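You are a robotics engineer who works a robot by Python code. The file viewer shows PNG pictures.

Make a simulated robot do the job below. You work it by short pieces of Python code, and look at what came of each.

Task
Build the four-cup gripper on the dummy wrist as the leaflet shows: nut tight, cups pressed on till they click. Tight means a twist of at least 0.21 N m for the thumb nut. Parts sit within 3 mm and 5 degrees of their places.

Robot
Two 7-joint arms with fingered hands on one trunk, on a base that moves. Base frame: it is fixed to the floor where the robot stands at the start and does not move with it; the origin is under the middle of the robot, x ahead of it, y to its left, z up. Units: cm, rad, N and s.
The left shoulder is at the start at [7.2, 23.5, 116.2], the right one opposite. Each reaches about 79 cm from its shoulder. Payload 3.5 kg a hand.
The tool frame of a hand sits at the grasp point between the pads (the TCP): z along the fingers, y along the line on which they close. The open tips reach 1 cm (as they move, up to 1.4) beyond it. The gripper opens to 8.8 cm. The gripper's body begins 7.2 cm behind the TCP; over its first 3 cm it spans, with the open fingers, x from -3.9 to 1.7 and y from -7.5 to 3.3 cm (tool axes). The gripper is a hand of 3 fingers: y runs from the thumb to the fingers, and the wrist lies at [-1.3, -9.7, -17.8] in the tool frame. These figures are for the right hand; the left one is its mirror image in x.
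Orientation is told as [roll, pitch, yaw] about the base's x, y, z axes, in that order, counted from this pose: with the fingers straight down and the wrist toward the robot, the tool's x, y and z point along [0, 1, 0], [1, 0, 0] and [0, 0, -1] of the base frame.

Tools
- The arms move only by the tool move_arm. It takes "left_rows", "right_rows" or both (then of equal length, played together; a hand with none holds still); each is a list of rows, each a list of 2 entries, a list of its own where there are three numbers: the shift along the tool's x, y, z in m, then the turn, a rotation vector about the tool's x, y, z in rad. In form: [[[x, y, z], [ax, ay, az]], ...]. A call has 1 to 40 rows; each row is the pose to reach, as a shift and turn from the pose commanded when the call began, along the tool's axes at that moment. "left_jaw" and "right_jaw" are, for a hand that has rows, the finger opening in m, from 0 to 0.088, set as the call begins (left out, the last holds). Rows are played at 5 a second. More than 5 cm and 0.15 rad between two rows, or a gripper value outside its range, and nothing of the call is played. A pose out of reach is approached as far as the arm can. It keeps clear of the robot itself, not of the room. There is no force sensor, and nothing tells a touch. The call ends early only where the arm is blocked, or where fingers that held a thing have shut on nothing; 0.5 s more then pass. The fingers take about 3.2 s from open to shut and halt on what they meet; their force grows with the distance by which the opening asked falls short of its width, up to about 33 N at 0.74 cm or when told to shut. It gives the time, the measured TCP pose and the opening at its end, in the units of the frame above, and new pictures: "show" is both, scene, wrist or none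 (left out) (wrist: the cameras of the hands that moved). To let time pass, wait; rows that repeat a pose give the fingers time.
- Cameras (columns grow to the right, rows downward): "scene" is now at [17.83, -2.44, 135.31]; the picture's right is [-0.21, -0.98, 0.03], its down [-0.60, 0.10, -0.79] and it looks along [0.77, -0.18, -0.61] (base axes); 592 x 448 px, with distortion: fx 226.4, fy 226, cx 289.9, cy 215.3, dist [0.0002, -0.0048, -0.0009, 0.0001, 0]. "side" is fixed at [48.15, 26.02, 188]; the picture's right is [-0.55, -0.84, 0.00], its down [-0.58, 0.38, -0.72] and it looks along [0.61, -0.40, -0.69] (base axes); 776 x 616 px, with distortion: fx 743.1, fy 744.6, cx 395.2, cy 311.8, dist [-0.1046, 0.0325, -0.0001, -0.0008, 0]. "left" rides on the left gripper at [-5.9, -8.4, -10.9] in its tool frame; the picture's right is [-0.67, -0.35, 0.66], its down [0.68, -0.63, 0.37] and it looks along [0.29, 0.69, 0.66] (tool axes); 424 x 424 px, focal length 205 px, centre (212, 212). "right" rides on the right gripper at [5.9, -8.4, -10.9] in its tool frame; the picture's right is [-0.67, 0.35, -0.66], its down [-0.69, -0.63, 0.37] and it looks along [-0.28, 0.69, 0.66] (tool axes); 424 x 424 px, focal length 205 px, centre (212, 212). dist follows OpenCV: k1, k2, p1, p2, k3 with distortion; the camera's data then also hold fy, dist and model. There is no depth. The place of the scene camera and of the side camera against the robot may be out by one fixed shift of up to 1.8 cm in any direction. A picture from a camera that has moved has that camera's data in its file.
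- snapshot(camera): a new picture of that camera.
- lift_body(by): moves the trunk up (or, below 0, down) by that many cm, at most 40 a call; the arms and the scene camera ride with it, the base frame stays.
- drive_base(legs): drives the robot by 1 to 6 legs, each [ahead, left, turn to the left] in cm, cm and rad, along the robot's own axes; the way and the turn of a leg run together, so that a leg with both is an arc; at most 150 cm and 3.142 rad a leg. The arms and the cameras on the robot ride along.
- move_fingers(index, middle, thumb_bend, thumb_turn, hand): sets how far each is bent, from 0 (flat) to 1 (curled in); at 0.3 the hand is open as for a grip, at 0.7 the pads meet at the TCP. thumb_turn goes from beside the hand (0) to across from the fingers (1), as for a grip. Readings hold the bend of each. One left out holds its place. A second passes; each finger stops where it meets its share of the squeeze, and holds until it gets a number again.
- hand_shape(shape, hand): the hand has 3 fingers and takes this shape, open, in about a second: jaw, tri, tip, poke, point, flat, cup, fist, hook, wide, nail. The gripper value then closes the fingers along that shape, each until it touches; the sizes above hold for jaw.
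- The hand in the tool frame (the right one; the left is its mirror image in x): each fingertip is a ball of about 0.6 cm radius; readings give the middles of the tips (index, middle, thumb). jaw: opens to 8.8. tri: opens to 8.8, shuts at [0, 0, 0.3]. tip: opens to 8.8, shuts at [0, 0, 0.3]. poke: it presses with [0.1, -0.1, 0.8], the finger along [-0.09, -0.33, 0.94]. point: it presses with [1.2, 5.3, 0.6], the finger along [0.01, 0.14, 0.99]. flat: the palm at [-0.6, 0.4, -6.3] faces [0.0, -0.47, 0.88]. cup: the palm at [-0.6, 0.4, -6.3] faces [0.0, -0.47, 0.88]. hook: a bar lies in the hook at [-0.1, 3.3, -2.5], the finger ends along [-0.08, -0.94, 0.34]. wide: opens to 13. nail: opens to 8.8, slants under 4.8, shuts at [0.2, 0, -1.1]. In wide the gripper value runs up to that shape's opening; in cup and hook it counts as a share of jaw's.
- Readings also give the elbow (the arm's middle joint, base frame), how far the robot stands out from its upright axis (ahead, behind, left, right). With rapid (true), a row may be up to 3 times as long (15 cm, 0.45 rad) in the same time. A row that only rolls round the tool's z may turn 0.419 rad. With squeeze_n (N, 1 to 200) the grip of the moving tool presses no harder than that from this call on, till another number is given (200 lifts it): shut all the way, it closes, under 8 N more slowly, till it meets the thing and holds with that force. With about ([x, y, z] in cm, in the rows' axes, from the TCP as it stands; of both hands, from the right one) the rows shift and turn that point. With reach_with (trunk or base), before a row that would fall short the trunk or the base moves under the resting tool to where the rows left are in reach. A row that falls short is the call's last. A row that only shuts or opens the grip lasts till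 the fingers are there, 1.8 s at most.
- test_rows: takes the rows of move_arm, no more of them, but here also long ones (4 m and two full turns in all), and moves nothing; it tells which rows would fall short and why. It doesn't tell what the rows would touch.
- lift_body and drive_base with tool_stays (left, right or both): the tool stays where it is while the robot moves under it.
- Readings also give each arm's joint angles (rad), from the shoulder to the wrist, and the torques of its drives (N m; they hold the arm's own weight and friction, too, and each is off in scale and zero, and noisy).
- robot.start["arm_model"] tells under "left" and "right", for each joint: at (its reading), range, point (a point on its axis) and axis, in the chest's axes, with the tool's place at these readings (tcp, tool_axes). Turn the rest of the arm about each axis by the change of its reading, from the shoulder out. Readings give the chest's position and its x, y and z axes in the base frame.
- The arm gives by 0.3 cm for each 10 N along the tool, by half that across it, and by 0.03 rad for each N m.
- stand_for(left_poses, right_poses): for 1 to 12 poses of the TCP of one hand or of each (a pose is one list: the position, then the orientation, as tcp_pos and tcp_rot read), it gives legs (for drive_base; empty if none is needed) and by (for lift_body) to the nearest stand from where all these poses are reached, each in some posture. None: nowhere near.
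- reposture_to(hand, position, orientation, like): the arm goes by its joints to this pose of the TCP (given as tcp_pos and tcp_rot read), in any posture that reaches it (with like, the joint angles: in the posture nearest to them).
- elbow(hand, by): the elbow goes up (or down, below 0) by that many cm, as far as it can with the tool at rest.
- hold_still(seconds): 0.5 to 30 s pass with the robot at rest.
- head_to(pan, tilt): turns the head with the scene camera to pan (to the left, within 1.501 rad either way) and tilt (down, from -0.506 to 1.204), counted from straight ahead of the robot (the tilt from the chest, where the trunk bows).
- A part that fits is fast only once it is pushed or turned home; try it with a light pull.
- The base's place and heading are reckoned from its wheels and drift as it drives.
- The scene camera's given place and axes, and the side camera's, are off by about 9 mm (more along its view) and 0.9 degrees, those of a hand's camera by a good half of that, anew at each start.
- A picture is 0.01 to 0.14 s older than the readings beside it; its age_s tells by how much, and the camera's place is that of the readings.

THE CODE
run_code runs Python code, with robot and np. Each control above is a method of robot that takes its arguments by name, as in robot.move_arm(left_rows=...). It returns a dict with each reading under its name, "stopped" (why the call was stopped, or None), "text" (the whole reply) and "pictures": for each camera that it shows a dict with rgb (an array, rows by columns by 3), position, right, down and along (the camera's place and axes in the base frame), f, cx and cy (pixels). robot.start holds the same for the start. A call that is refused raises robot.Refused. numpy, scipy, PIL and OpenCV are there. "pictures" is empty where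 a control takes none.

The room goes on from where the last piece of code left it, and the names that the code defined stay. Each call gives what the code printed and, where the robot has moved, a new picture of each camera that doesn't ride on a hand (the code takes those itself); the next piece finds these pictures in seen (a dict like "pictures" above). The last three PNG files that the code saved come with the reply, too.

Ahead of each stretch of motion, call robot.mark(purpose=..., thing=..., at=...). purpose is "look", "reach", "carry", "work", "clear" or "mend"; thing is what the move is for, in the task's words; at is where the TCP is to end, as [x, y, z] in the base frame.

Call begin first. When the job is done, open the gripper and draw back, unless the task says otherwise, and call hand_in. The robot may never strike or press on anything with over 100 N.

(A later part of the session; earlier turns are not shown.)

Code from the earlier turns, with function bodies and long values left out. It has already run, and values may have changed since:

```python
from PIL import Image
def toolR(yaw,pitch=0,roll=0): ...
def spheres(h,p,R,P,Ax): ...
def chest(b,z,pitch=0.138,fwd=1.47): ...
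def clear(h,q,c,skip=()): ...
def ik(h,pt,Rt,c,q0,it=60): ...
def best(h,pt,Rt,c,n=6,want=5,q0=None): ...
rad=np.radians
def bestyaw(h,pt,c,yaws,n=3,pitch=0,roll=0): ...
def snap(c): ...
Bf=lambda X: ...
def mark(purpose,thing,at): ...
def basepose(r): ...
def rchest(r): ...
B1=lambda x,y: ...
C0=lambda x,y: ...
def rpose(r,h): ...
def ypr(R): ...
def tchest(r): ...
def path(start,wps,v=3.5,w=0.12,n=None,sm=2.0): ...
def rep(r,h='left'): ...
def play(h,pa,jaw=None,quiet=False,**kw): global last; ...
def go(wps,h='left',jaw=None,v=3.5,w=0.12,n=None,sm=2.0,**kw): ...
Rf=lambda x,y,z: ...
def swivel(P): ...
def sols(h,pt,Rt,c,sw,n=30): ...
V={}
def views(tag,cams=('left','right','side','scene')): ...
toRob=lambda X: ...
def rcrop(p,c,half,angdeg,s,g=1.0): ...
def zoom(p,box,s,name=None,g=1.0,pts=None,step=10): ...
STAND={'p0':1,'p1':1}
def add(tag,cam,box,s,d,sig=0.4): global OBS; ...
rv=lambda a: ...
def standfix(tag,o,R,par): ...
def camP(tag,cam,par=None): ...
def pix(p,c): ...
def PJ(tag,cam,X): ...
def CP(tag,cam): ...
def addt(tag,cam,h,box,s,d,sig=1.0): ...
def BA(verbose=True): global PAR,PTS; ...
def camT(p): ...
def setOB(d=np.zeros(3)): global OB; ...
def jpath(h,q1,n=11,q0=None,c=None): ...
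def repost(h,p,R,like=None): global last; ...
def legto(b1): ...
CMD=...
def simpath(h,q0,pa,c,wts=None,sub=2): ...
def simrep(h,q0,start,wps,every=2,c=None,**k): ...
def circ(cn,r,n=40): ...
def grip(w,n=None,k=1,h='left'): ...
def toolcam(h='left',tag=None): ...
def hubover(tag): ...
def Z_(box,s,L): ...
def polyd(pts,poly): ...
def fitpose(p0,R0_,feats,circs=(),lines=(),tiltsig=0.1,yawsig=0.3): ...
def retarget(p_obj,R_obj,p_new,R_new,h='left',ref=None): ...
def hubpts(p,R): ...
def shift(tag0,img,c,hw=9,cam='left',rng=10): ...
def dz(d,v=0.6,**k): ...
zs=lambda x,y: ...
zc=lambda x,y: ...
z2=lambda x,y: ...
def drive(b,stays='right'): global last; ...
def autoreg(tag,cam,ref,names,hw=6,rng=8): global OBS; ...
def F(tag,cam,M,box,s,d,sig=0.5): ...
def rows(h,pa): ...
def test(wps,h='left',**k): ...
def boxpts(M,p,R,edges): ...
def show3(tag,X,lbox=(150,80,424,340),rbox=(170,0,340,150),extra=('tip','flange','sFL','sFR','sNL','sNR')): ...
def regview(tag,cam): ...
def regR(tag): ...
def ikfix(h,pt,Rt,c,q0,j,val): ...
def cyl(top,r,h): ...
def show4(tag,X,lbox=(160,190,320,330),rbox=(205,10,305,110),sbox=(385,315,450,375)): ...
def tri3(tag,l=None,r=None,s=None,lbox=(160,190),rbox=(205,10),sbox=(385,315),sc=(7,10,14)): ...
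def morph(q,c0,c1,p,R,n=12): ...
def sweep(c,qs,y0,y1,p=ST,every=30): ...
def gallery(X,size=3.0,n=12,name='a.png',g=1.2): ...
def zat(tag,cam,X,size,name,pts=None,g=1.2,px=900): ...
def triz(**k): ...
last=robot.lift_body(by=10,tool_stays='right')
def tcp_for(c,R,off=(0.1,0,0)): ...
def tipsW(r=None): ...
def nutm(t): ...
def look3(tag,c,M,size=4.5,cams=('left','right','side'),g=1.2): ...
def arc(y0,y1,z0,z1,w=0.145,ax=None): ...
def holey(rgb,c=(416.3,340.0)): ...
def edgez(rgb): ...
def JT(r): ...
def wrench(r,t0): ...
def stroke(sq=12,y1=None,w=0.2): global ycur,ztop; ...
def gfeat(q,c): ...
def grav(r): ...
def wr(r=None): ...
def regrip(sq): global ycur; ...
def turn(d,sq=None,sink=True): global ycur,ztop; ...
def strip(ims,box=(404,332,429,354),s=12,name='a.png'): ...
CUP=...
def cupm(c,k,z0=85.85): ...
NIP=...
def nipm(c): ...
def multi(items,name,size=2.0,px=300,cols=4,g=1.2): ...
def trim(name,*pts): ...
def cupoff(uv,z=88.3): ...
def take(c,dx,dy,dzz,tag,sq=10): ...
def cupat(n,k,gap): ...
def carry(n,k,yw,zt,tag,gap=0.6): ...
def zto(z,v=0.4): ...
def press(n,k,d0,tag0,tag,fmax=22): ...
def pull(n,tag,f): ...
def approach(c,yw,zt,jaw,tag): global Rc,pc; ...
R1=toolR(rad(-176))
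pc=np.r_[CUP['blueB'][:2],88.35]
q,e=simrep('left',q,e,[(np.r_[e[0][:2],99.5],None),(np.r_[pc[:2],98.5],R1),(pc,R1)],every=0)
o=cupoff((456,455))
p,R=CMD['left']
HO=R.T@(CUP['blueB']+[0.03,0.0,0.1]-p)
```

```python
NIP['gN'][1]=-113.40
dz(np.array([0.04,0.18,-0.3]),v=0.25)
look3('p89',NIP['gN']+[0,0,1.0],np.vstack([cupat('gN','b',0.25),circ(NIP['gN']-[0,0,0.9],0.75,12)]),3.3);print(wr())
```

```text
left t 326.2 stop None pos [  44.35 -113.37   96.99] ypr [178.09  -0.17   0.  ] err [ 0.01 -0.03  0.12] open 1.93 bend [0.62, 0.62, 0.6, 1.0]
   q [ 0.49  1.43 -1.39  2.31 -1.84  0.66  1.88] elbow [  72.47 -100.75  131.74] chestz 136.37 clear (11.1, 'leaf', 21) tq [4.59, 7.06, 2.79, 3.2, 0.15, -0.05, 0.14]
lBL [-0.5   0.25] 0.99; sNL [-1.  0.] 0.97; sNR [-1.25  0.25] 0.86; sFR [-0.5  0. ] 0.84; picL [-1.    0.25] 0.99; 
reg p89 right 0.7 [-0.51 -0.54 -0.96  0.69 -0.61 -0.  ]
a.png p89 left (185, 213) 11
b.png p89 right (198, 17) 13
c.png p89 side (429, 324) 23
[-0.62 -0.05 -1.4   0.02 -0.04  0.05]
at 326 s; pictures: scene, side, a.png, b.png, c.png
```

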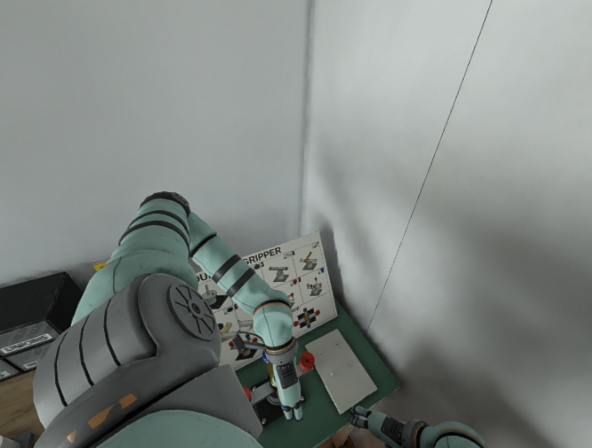

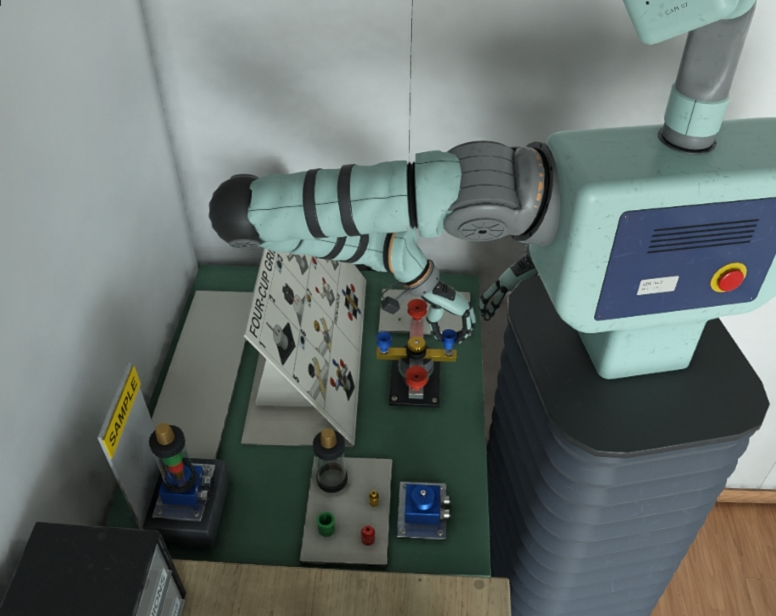

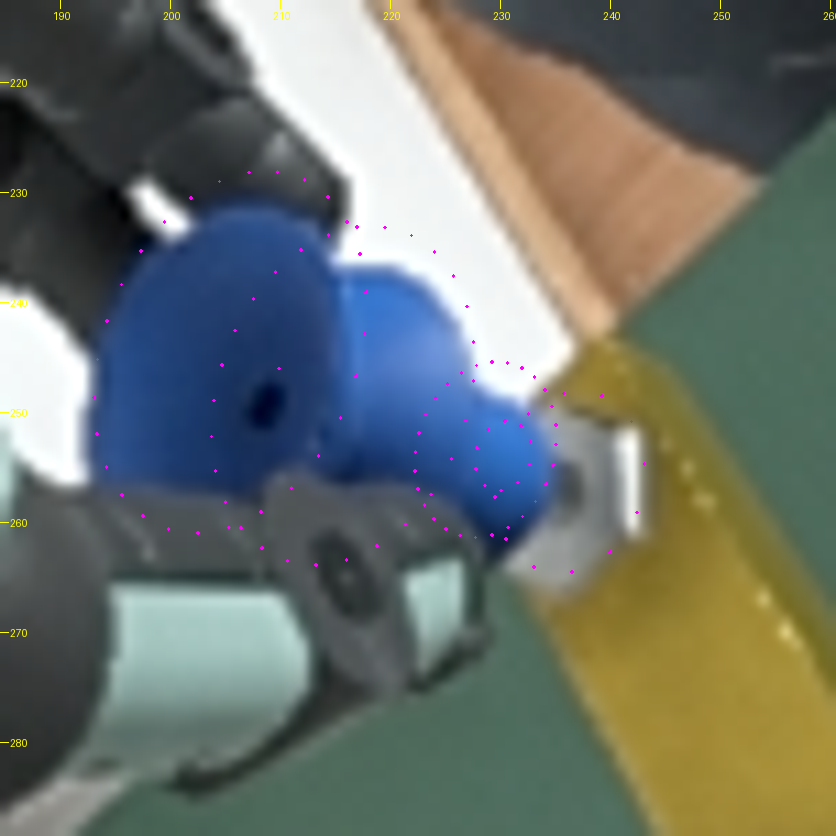

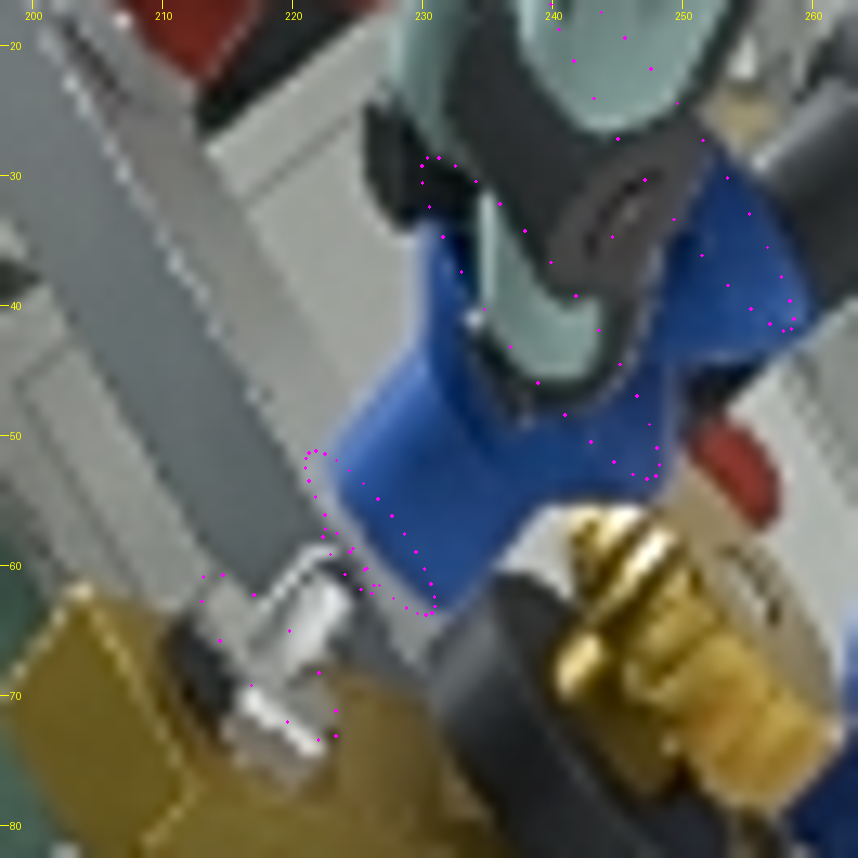

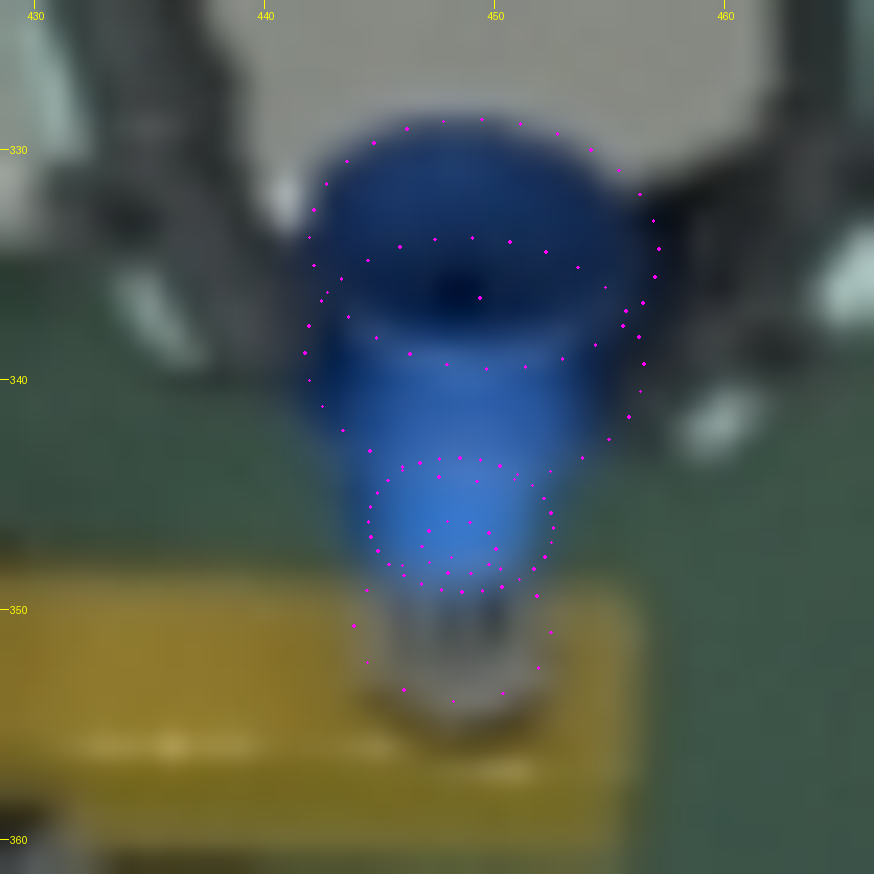

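```python
p=CMD['left'][0].copy();d=np.array([-0.09,0.01,0])
play('left',[(p+d*f+[0,0,z],CMD['left'][1]) for f,z in ((1,-0.03),(1,-0.2),(1,-0.45),(1,-0.68))]);print(wr())
look3('p90',NIP['gN']+[0,0,1.0],np.vstack([cupat('gN','b',-0.3),circ(NIP['gN']-[0,0,0.9],0.75,12)]),3.3);print(shift('p89',V['p90']['left'],(208,248)))
```

```text
left t 327.4 stop None pos [  43.97 -113.24   96.26] ypr [178.09  -0.17   0.11] err [-0.28  0.09  0.07] open 1.93 bend [0.62, 0.62, 0.6, 1.0]
   q [ 0.48  1.41 -1.4   2.29 -1.85  0.65  1.88] elbow [  72.27 -100.65  130.86] chestz 136.33 clear (10.6, 'leaf', 21) tq [4.1, 7.88, 2.65, 2.49, 0.08, 0.06, 0.08]
[ 0.87  0.26 -1.95  0.01  0.    0.01]
lBL [-0.5   0.25] 0.98; sNL [-1.  0.] 0.97; sNR [-1.    0.25] 0.85; sFR [-0.5  0. ] 0.8; picL [-1.    0.25] 0.99; 
reg p90 right 0.6 [-0.24 -0.18 -0.55  0.05 -0.26 -0.14]
a.png p90 left (176, 210) 10
b.png p90 right (198, 17) 13
c.png p90 side (429, 324) 23
(array([0.25, 0.  ]), 0.95)
at 327 s; pictures: scene, side, a.png, b.png, c.png
```

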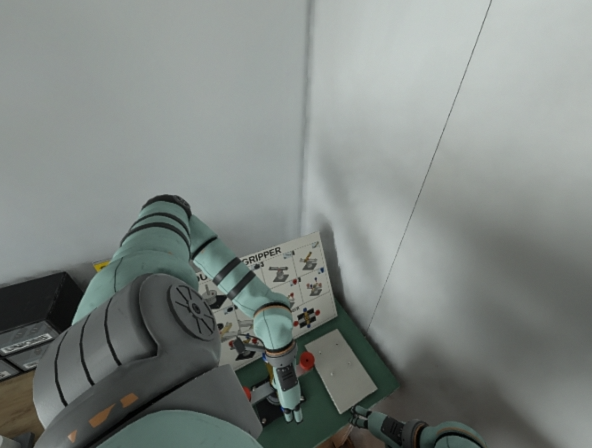

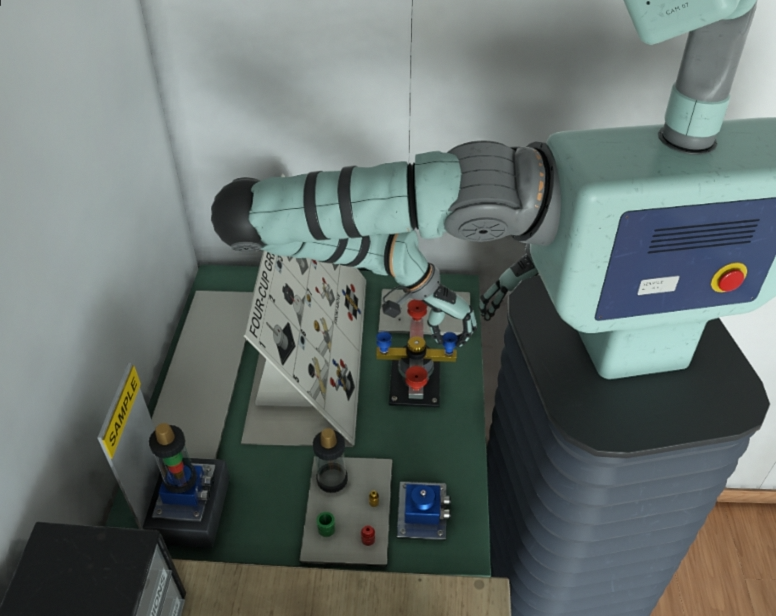

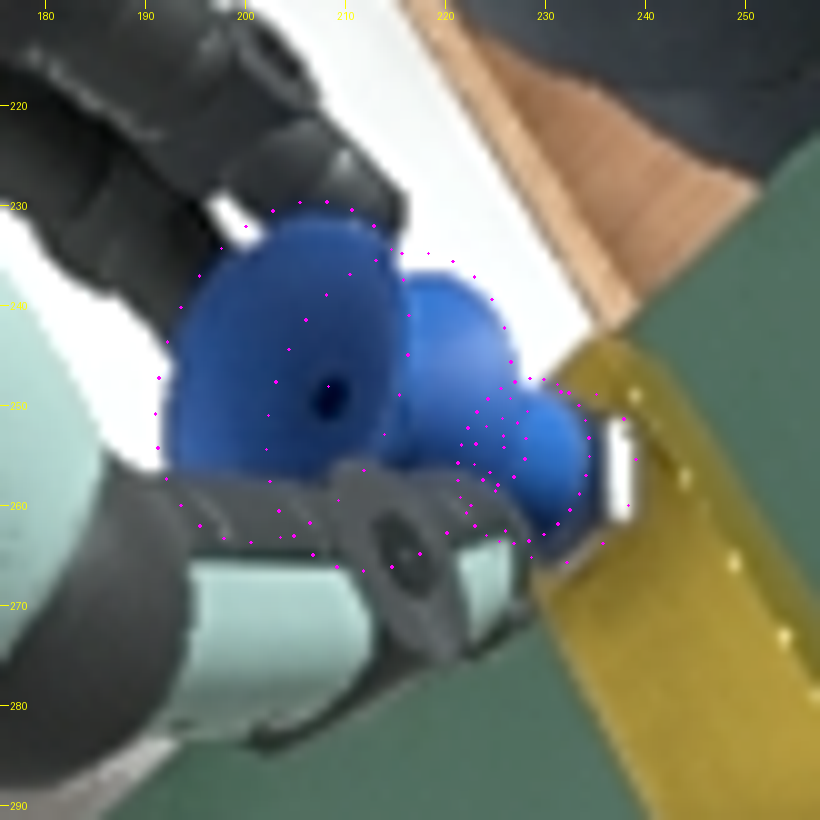

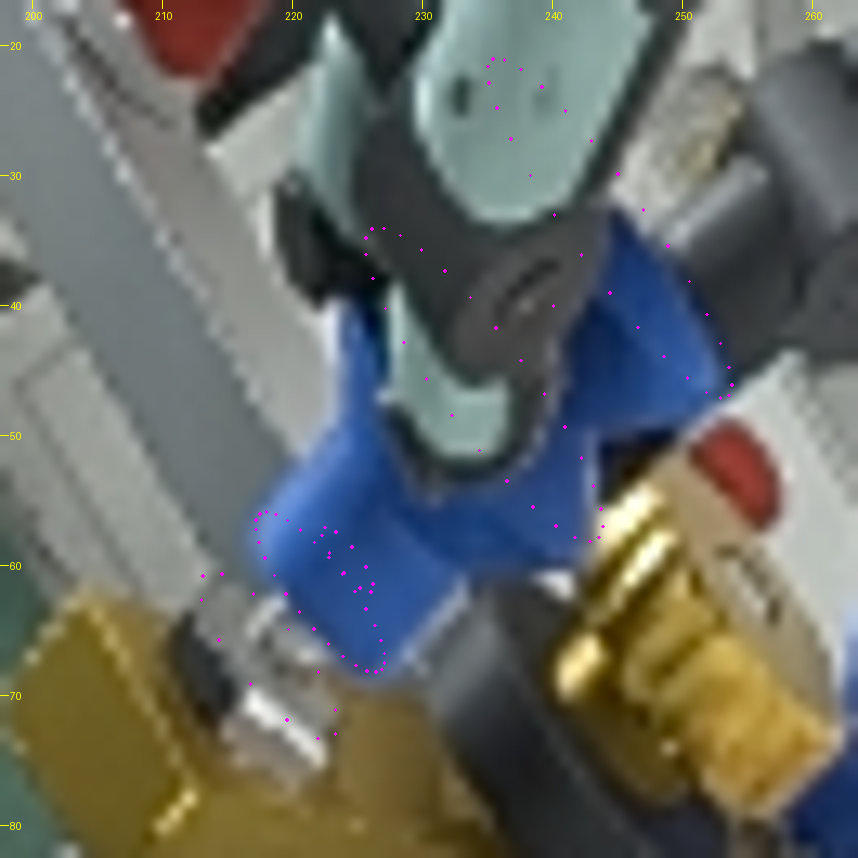

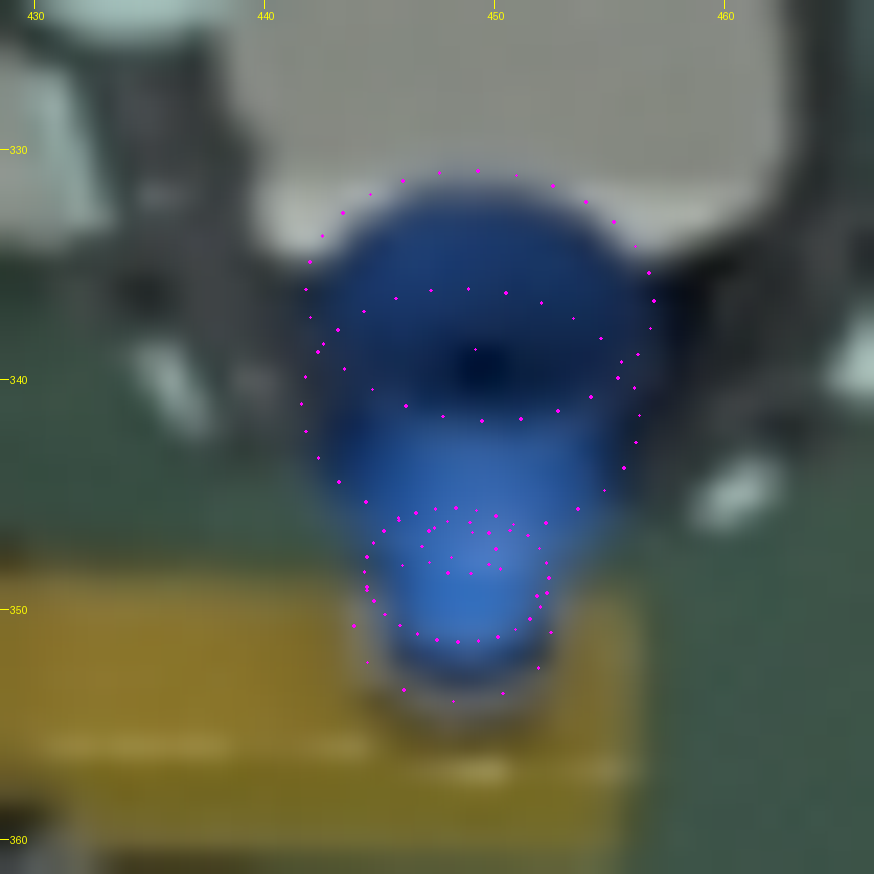

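```python
f=press('gN','b',1.6,'p90','p91')
if f<-20: pull('gN','p91',f-2)
else: look3('p91x',NIP['gN']+[0,0,1.0],cupat('gN','b',-1.0),3.3)
print(last['left_fingertips'])
```

```text
94.59 [  44.09 -113.34   95.52] [ -1.24   0.55 -26.77   0.01  -0.05   0.  ] 1.91 (array([-1.75, -1.  ]), 0.93) None
[  44.04 -113.29   95.73] [ 0.59 -0.23 -4.14  0.04 -0.01 -0.03]
[  44.19 -113.18   95.92] [ 2.3  -0.16  3.52  0.03 -0.   -0.01] 1.93
(array([0., 0.]), 1.0) (array([0., 0.]), 1.0)
(array([0.75, 1.  ]), 0.94) (array([ 0.  , -0.25]), 0.98)
(array([1.75, 1.5 ]), 0.89) (array([-0.25, -0.25]), 0.98)
[[-0.45, 1.57, 0.39], [1.0, 1.63, 0.37], [0.02, -1.71, 0.28]]
at 331 s; pictures: scene, side, a.png
```

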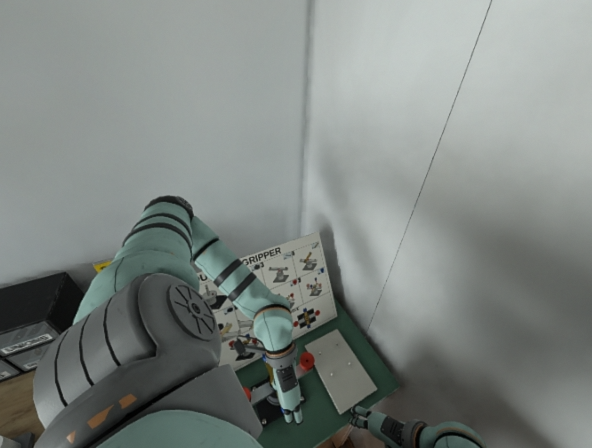

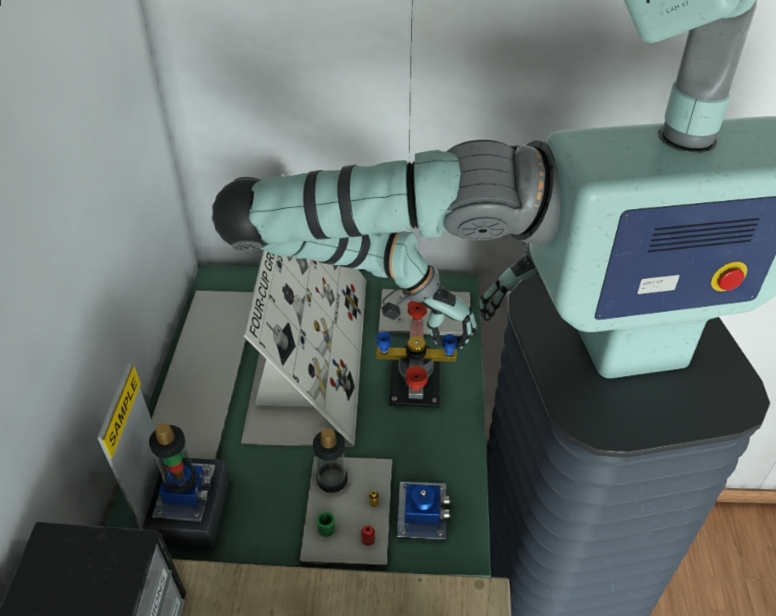

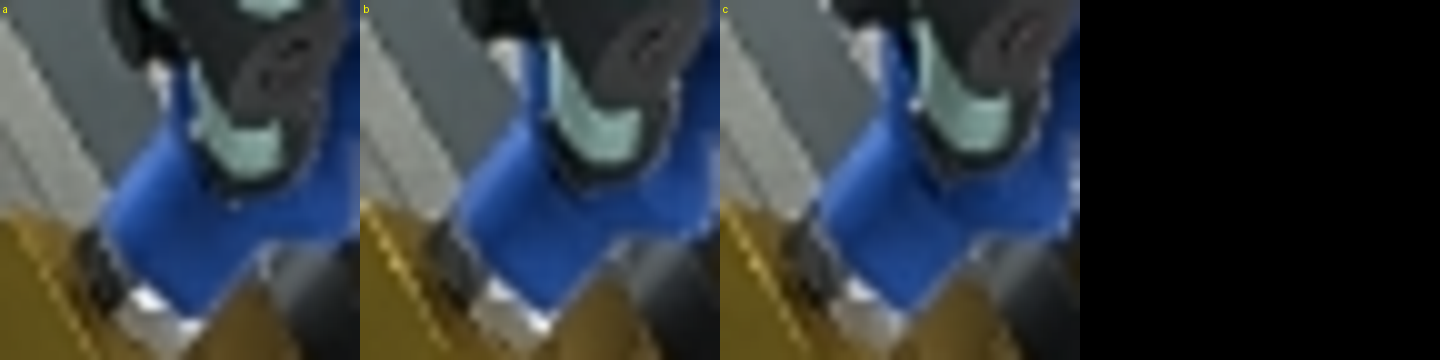

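```python
p=CMD['left'][0].copy();W_=[(p+[0,0,4],None),(np.array([44.5,-118,104]),None),(np.array([45,-128,107]),None)]
simrep('left',np.array(last['left_joint angles']),CMD['left'],W_,every=0)
if test(W_):
    mark('clear','blue cup',W_[-1][0])
    grip(4.0,200)
    go(W_,v=2.8,sm=1.2)
    views('p92');STAND['p92']=4;regR('p92')
    c=np.array([49.68,-113.45,93.5])
    zat('p92','left',c,11,'a.png');zoom(V['p92']['right'],(160,0,320,165),6,'b.png',1.2);zat('p92','side',c,10,'c.png')
```

```text
min clear (10.0, 'wall', 18) limit margins [1.67 1.07 1.16 0.13 1.02 1.82 1.1 ] max step [0.07 0.05 0.04 0.08 0.08 0.07 0.04] end [ 0.88  1.32 -1.23  2.09 -1.51  1.04  1.74]
every row is in reach
left t 332.5 stop None pos [  44.24 -113.32   95.96] ypr [178.14  -0.29   0.  ] err [-0.02  0.02 -0.03] open 3.91 bend [0.51, 0.52, 0.52, 1.0]
   q [ 0.5   1.41 -1.42  2.28 -1.85  0.64  1.88] elbow [  72.47 -100.7   130.94] chestz 136.57 clear (10.6, 'leaf', 21) tq [4.48, 6.99, 2.87, 3.1, 0.19, -0.08, 0.07]
tips [[-0.44, 2.6, 0.3], [1.04, 2.59, 0.31], [0.04, -2.71, 0.28]]
left t 335.4 stop None pos [  44.86 -127.79  107.04] ypr [178.14  -0.29  -0.11] err [-0.14  0.21  0.04] open 3.93 bend [0.52, 0.52, 0.52, 1.0]
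   q [ 0.88  1.33 -1.23  2.11 -1.5   1.03  1.75] elbow [  71.96 -108.14  134.56] chestz 136.26 clear (10.4, 'wall', 18) tq [8.14, 6.79, 4.87, 1.71, 0.3, -0.03, 0.08]
lBL [-0.75  0.25] 0.98; sNL [-1.   -0.25] 0.95; sNR [-1.25  0.25] 0.82; sFR [-0.75 -0.25] 0.8; picL [-1.    0.25] 0.99; 
reg p92 right 0.6 [-1.03 -0.25 -0.49  0.23 -0.84 -0.29]
a.png p92 left (318, 91) 3
c.png p92 side (358, 292) 7
at 335 s; pictures: scene, side, a.png, b.png, c.png
```

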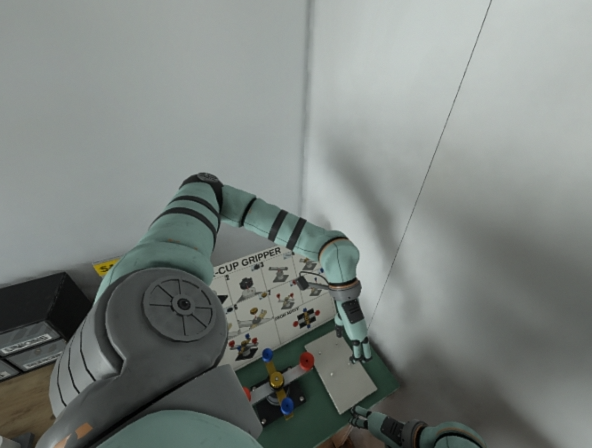

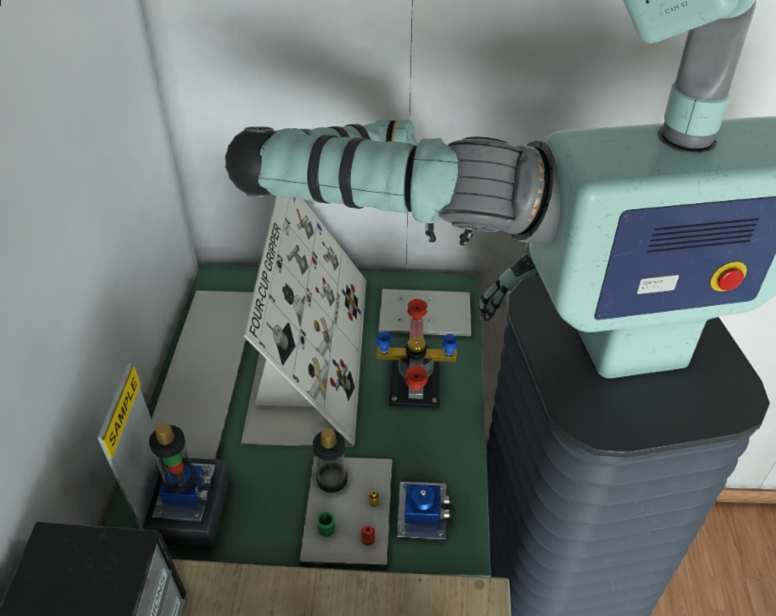

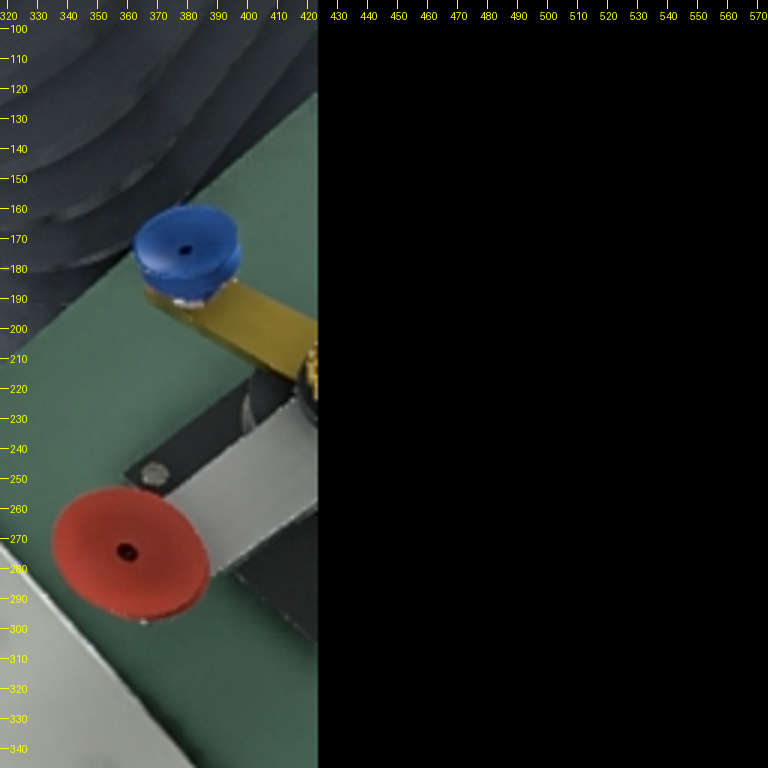

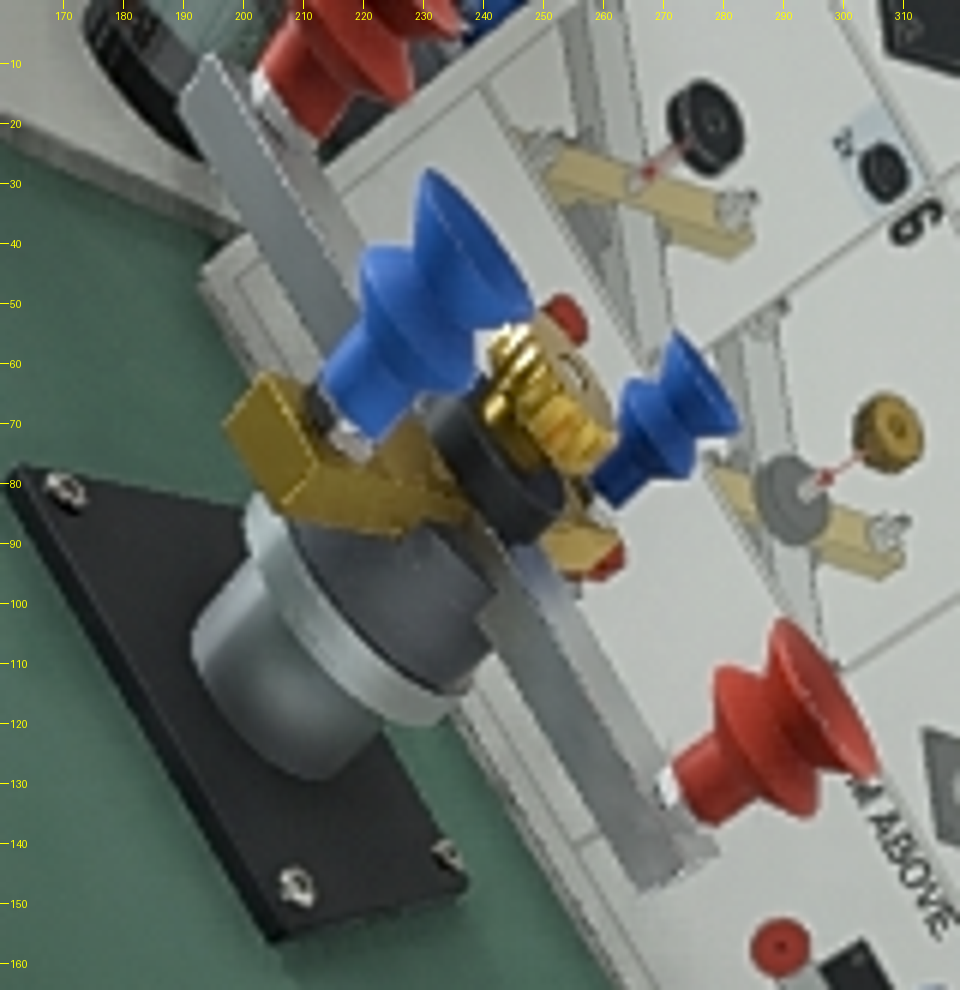

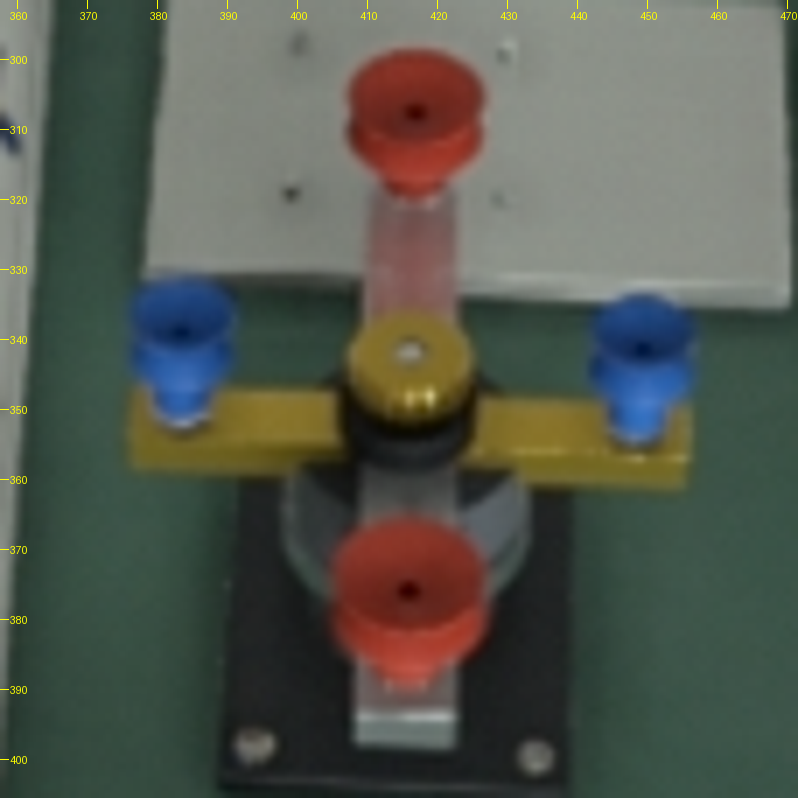

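```python
a=robot.start['pictures']['side']['rgb'];b=V['p92']['side']['rgb']
im=Image.new('RGB',(1320,690))
for i,x in enumerate((a,b)): im.paste(Image.fromarray(x).crop((70,155,510,615)).resize((660,690),Image.BICUBIC),(660*i,0))
im.save('a.png')
strip([(t,V[t]['side']['rgb']) for t in ('p61','p62','p73','p92')],name='b.png')
V['s0']={'side':robot.start['pictures']['side']}
for n,c in dict(leaf=(283,340),cork=(328,440),green=(325,522),red=(368,535),brass=(374,497),block=(424,503),sample=(168,445),tray=(469,333),scr=(434,400)).items(): print(n,shift('s0',V['p92']['side'],c,8,'side',6))
```

```text
leaf (array([0., 0.]), 1.0)
cork (array([-0.25,  0.5 ]), 0.9)
green (array([0.  , 0.25]), 0.98)
red (array([0.  , 0.25]), 0.97)
brass (array([0.  , 0.25]), 0.91)
block (array([-0.25,  0.25]), 0.96)
sample (array([-0.25,  0.  ]), 1.0)
tray (array([-0.5 ,  0.25]), 0.99)
scr (array([-0.25,  0.  ]), 0.95)
at 335 s; pictures: a.png, b.png
```

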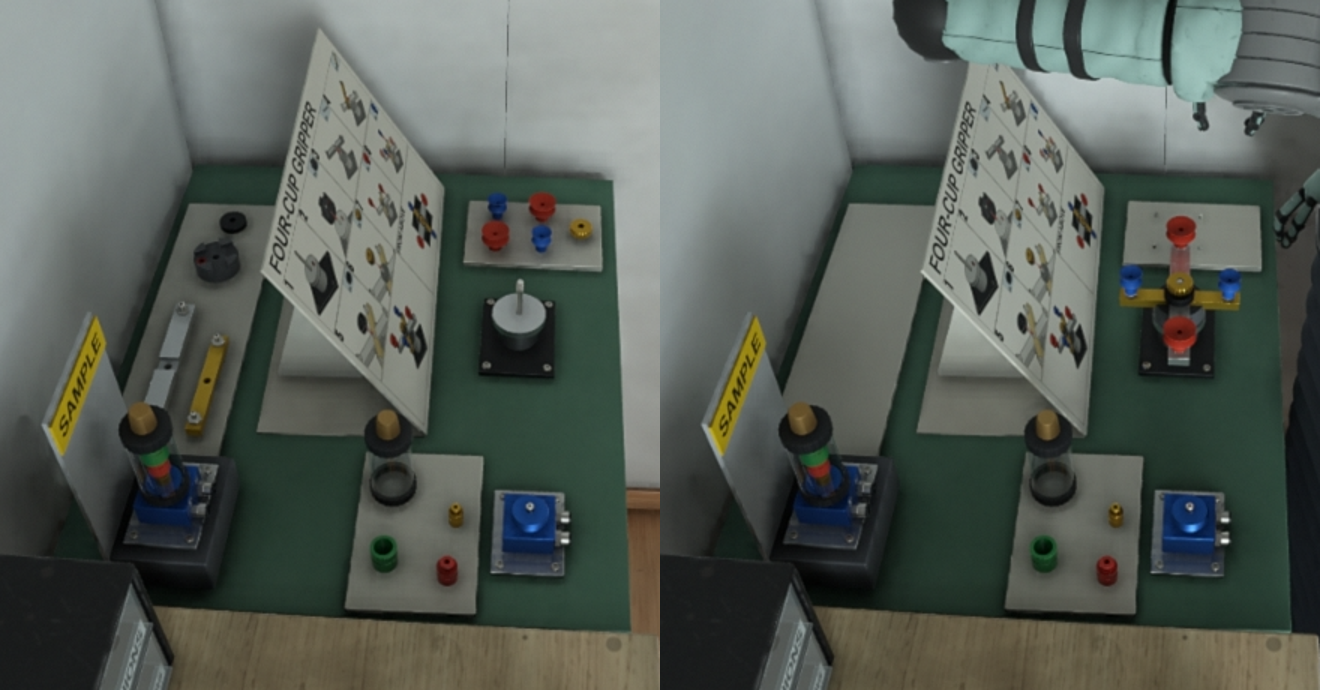

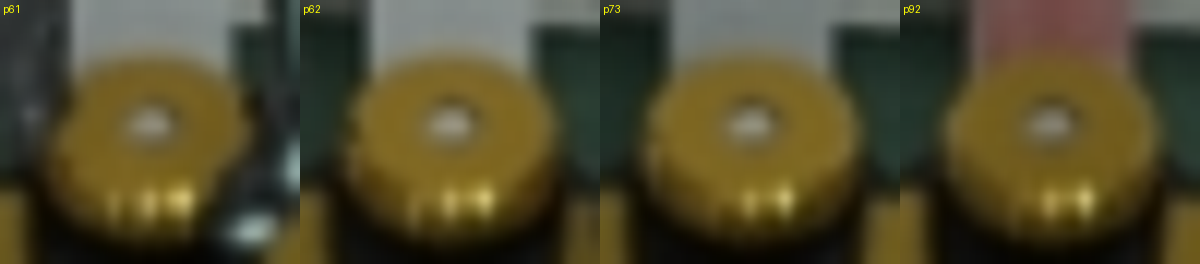

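Request:
hand_in()

```text
Handed in.
```

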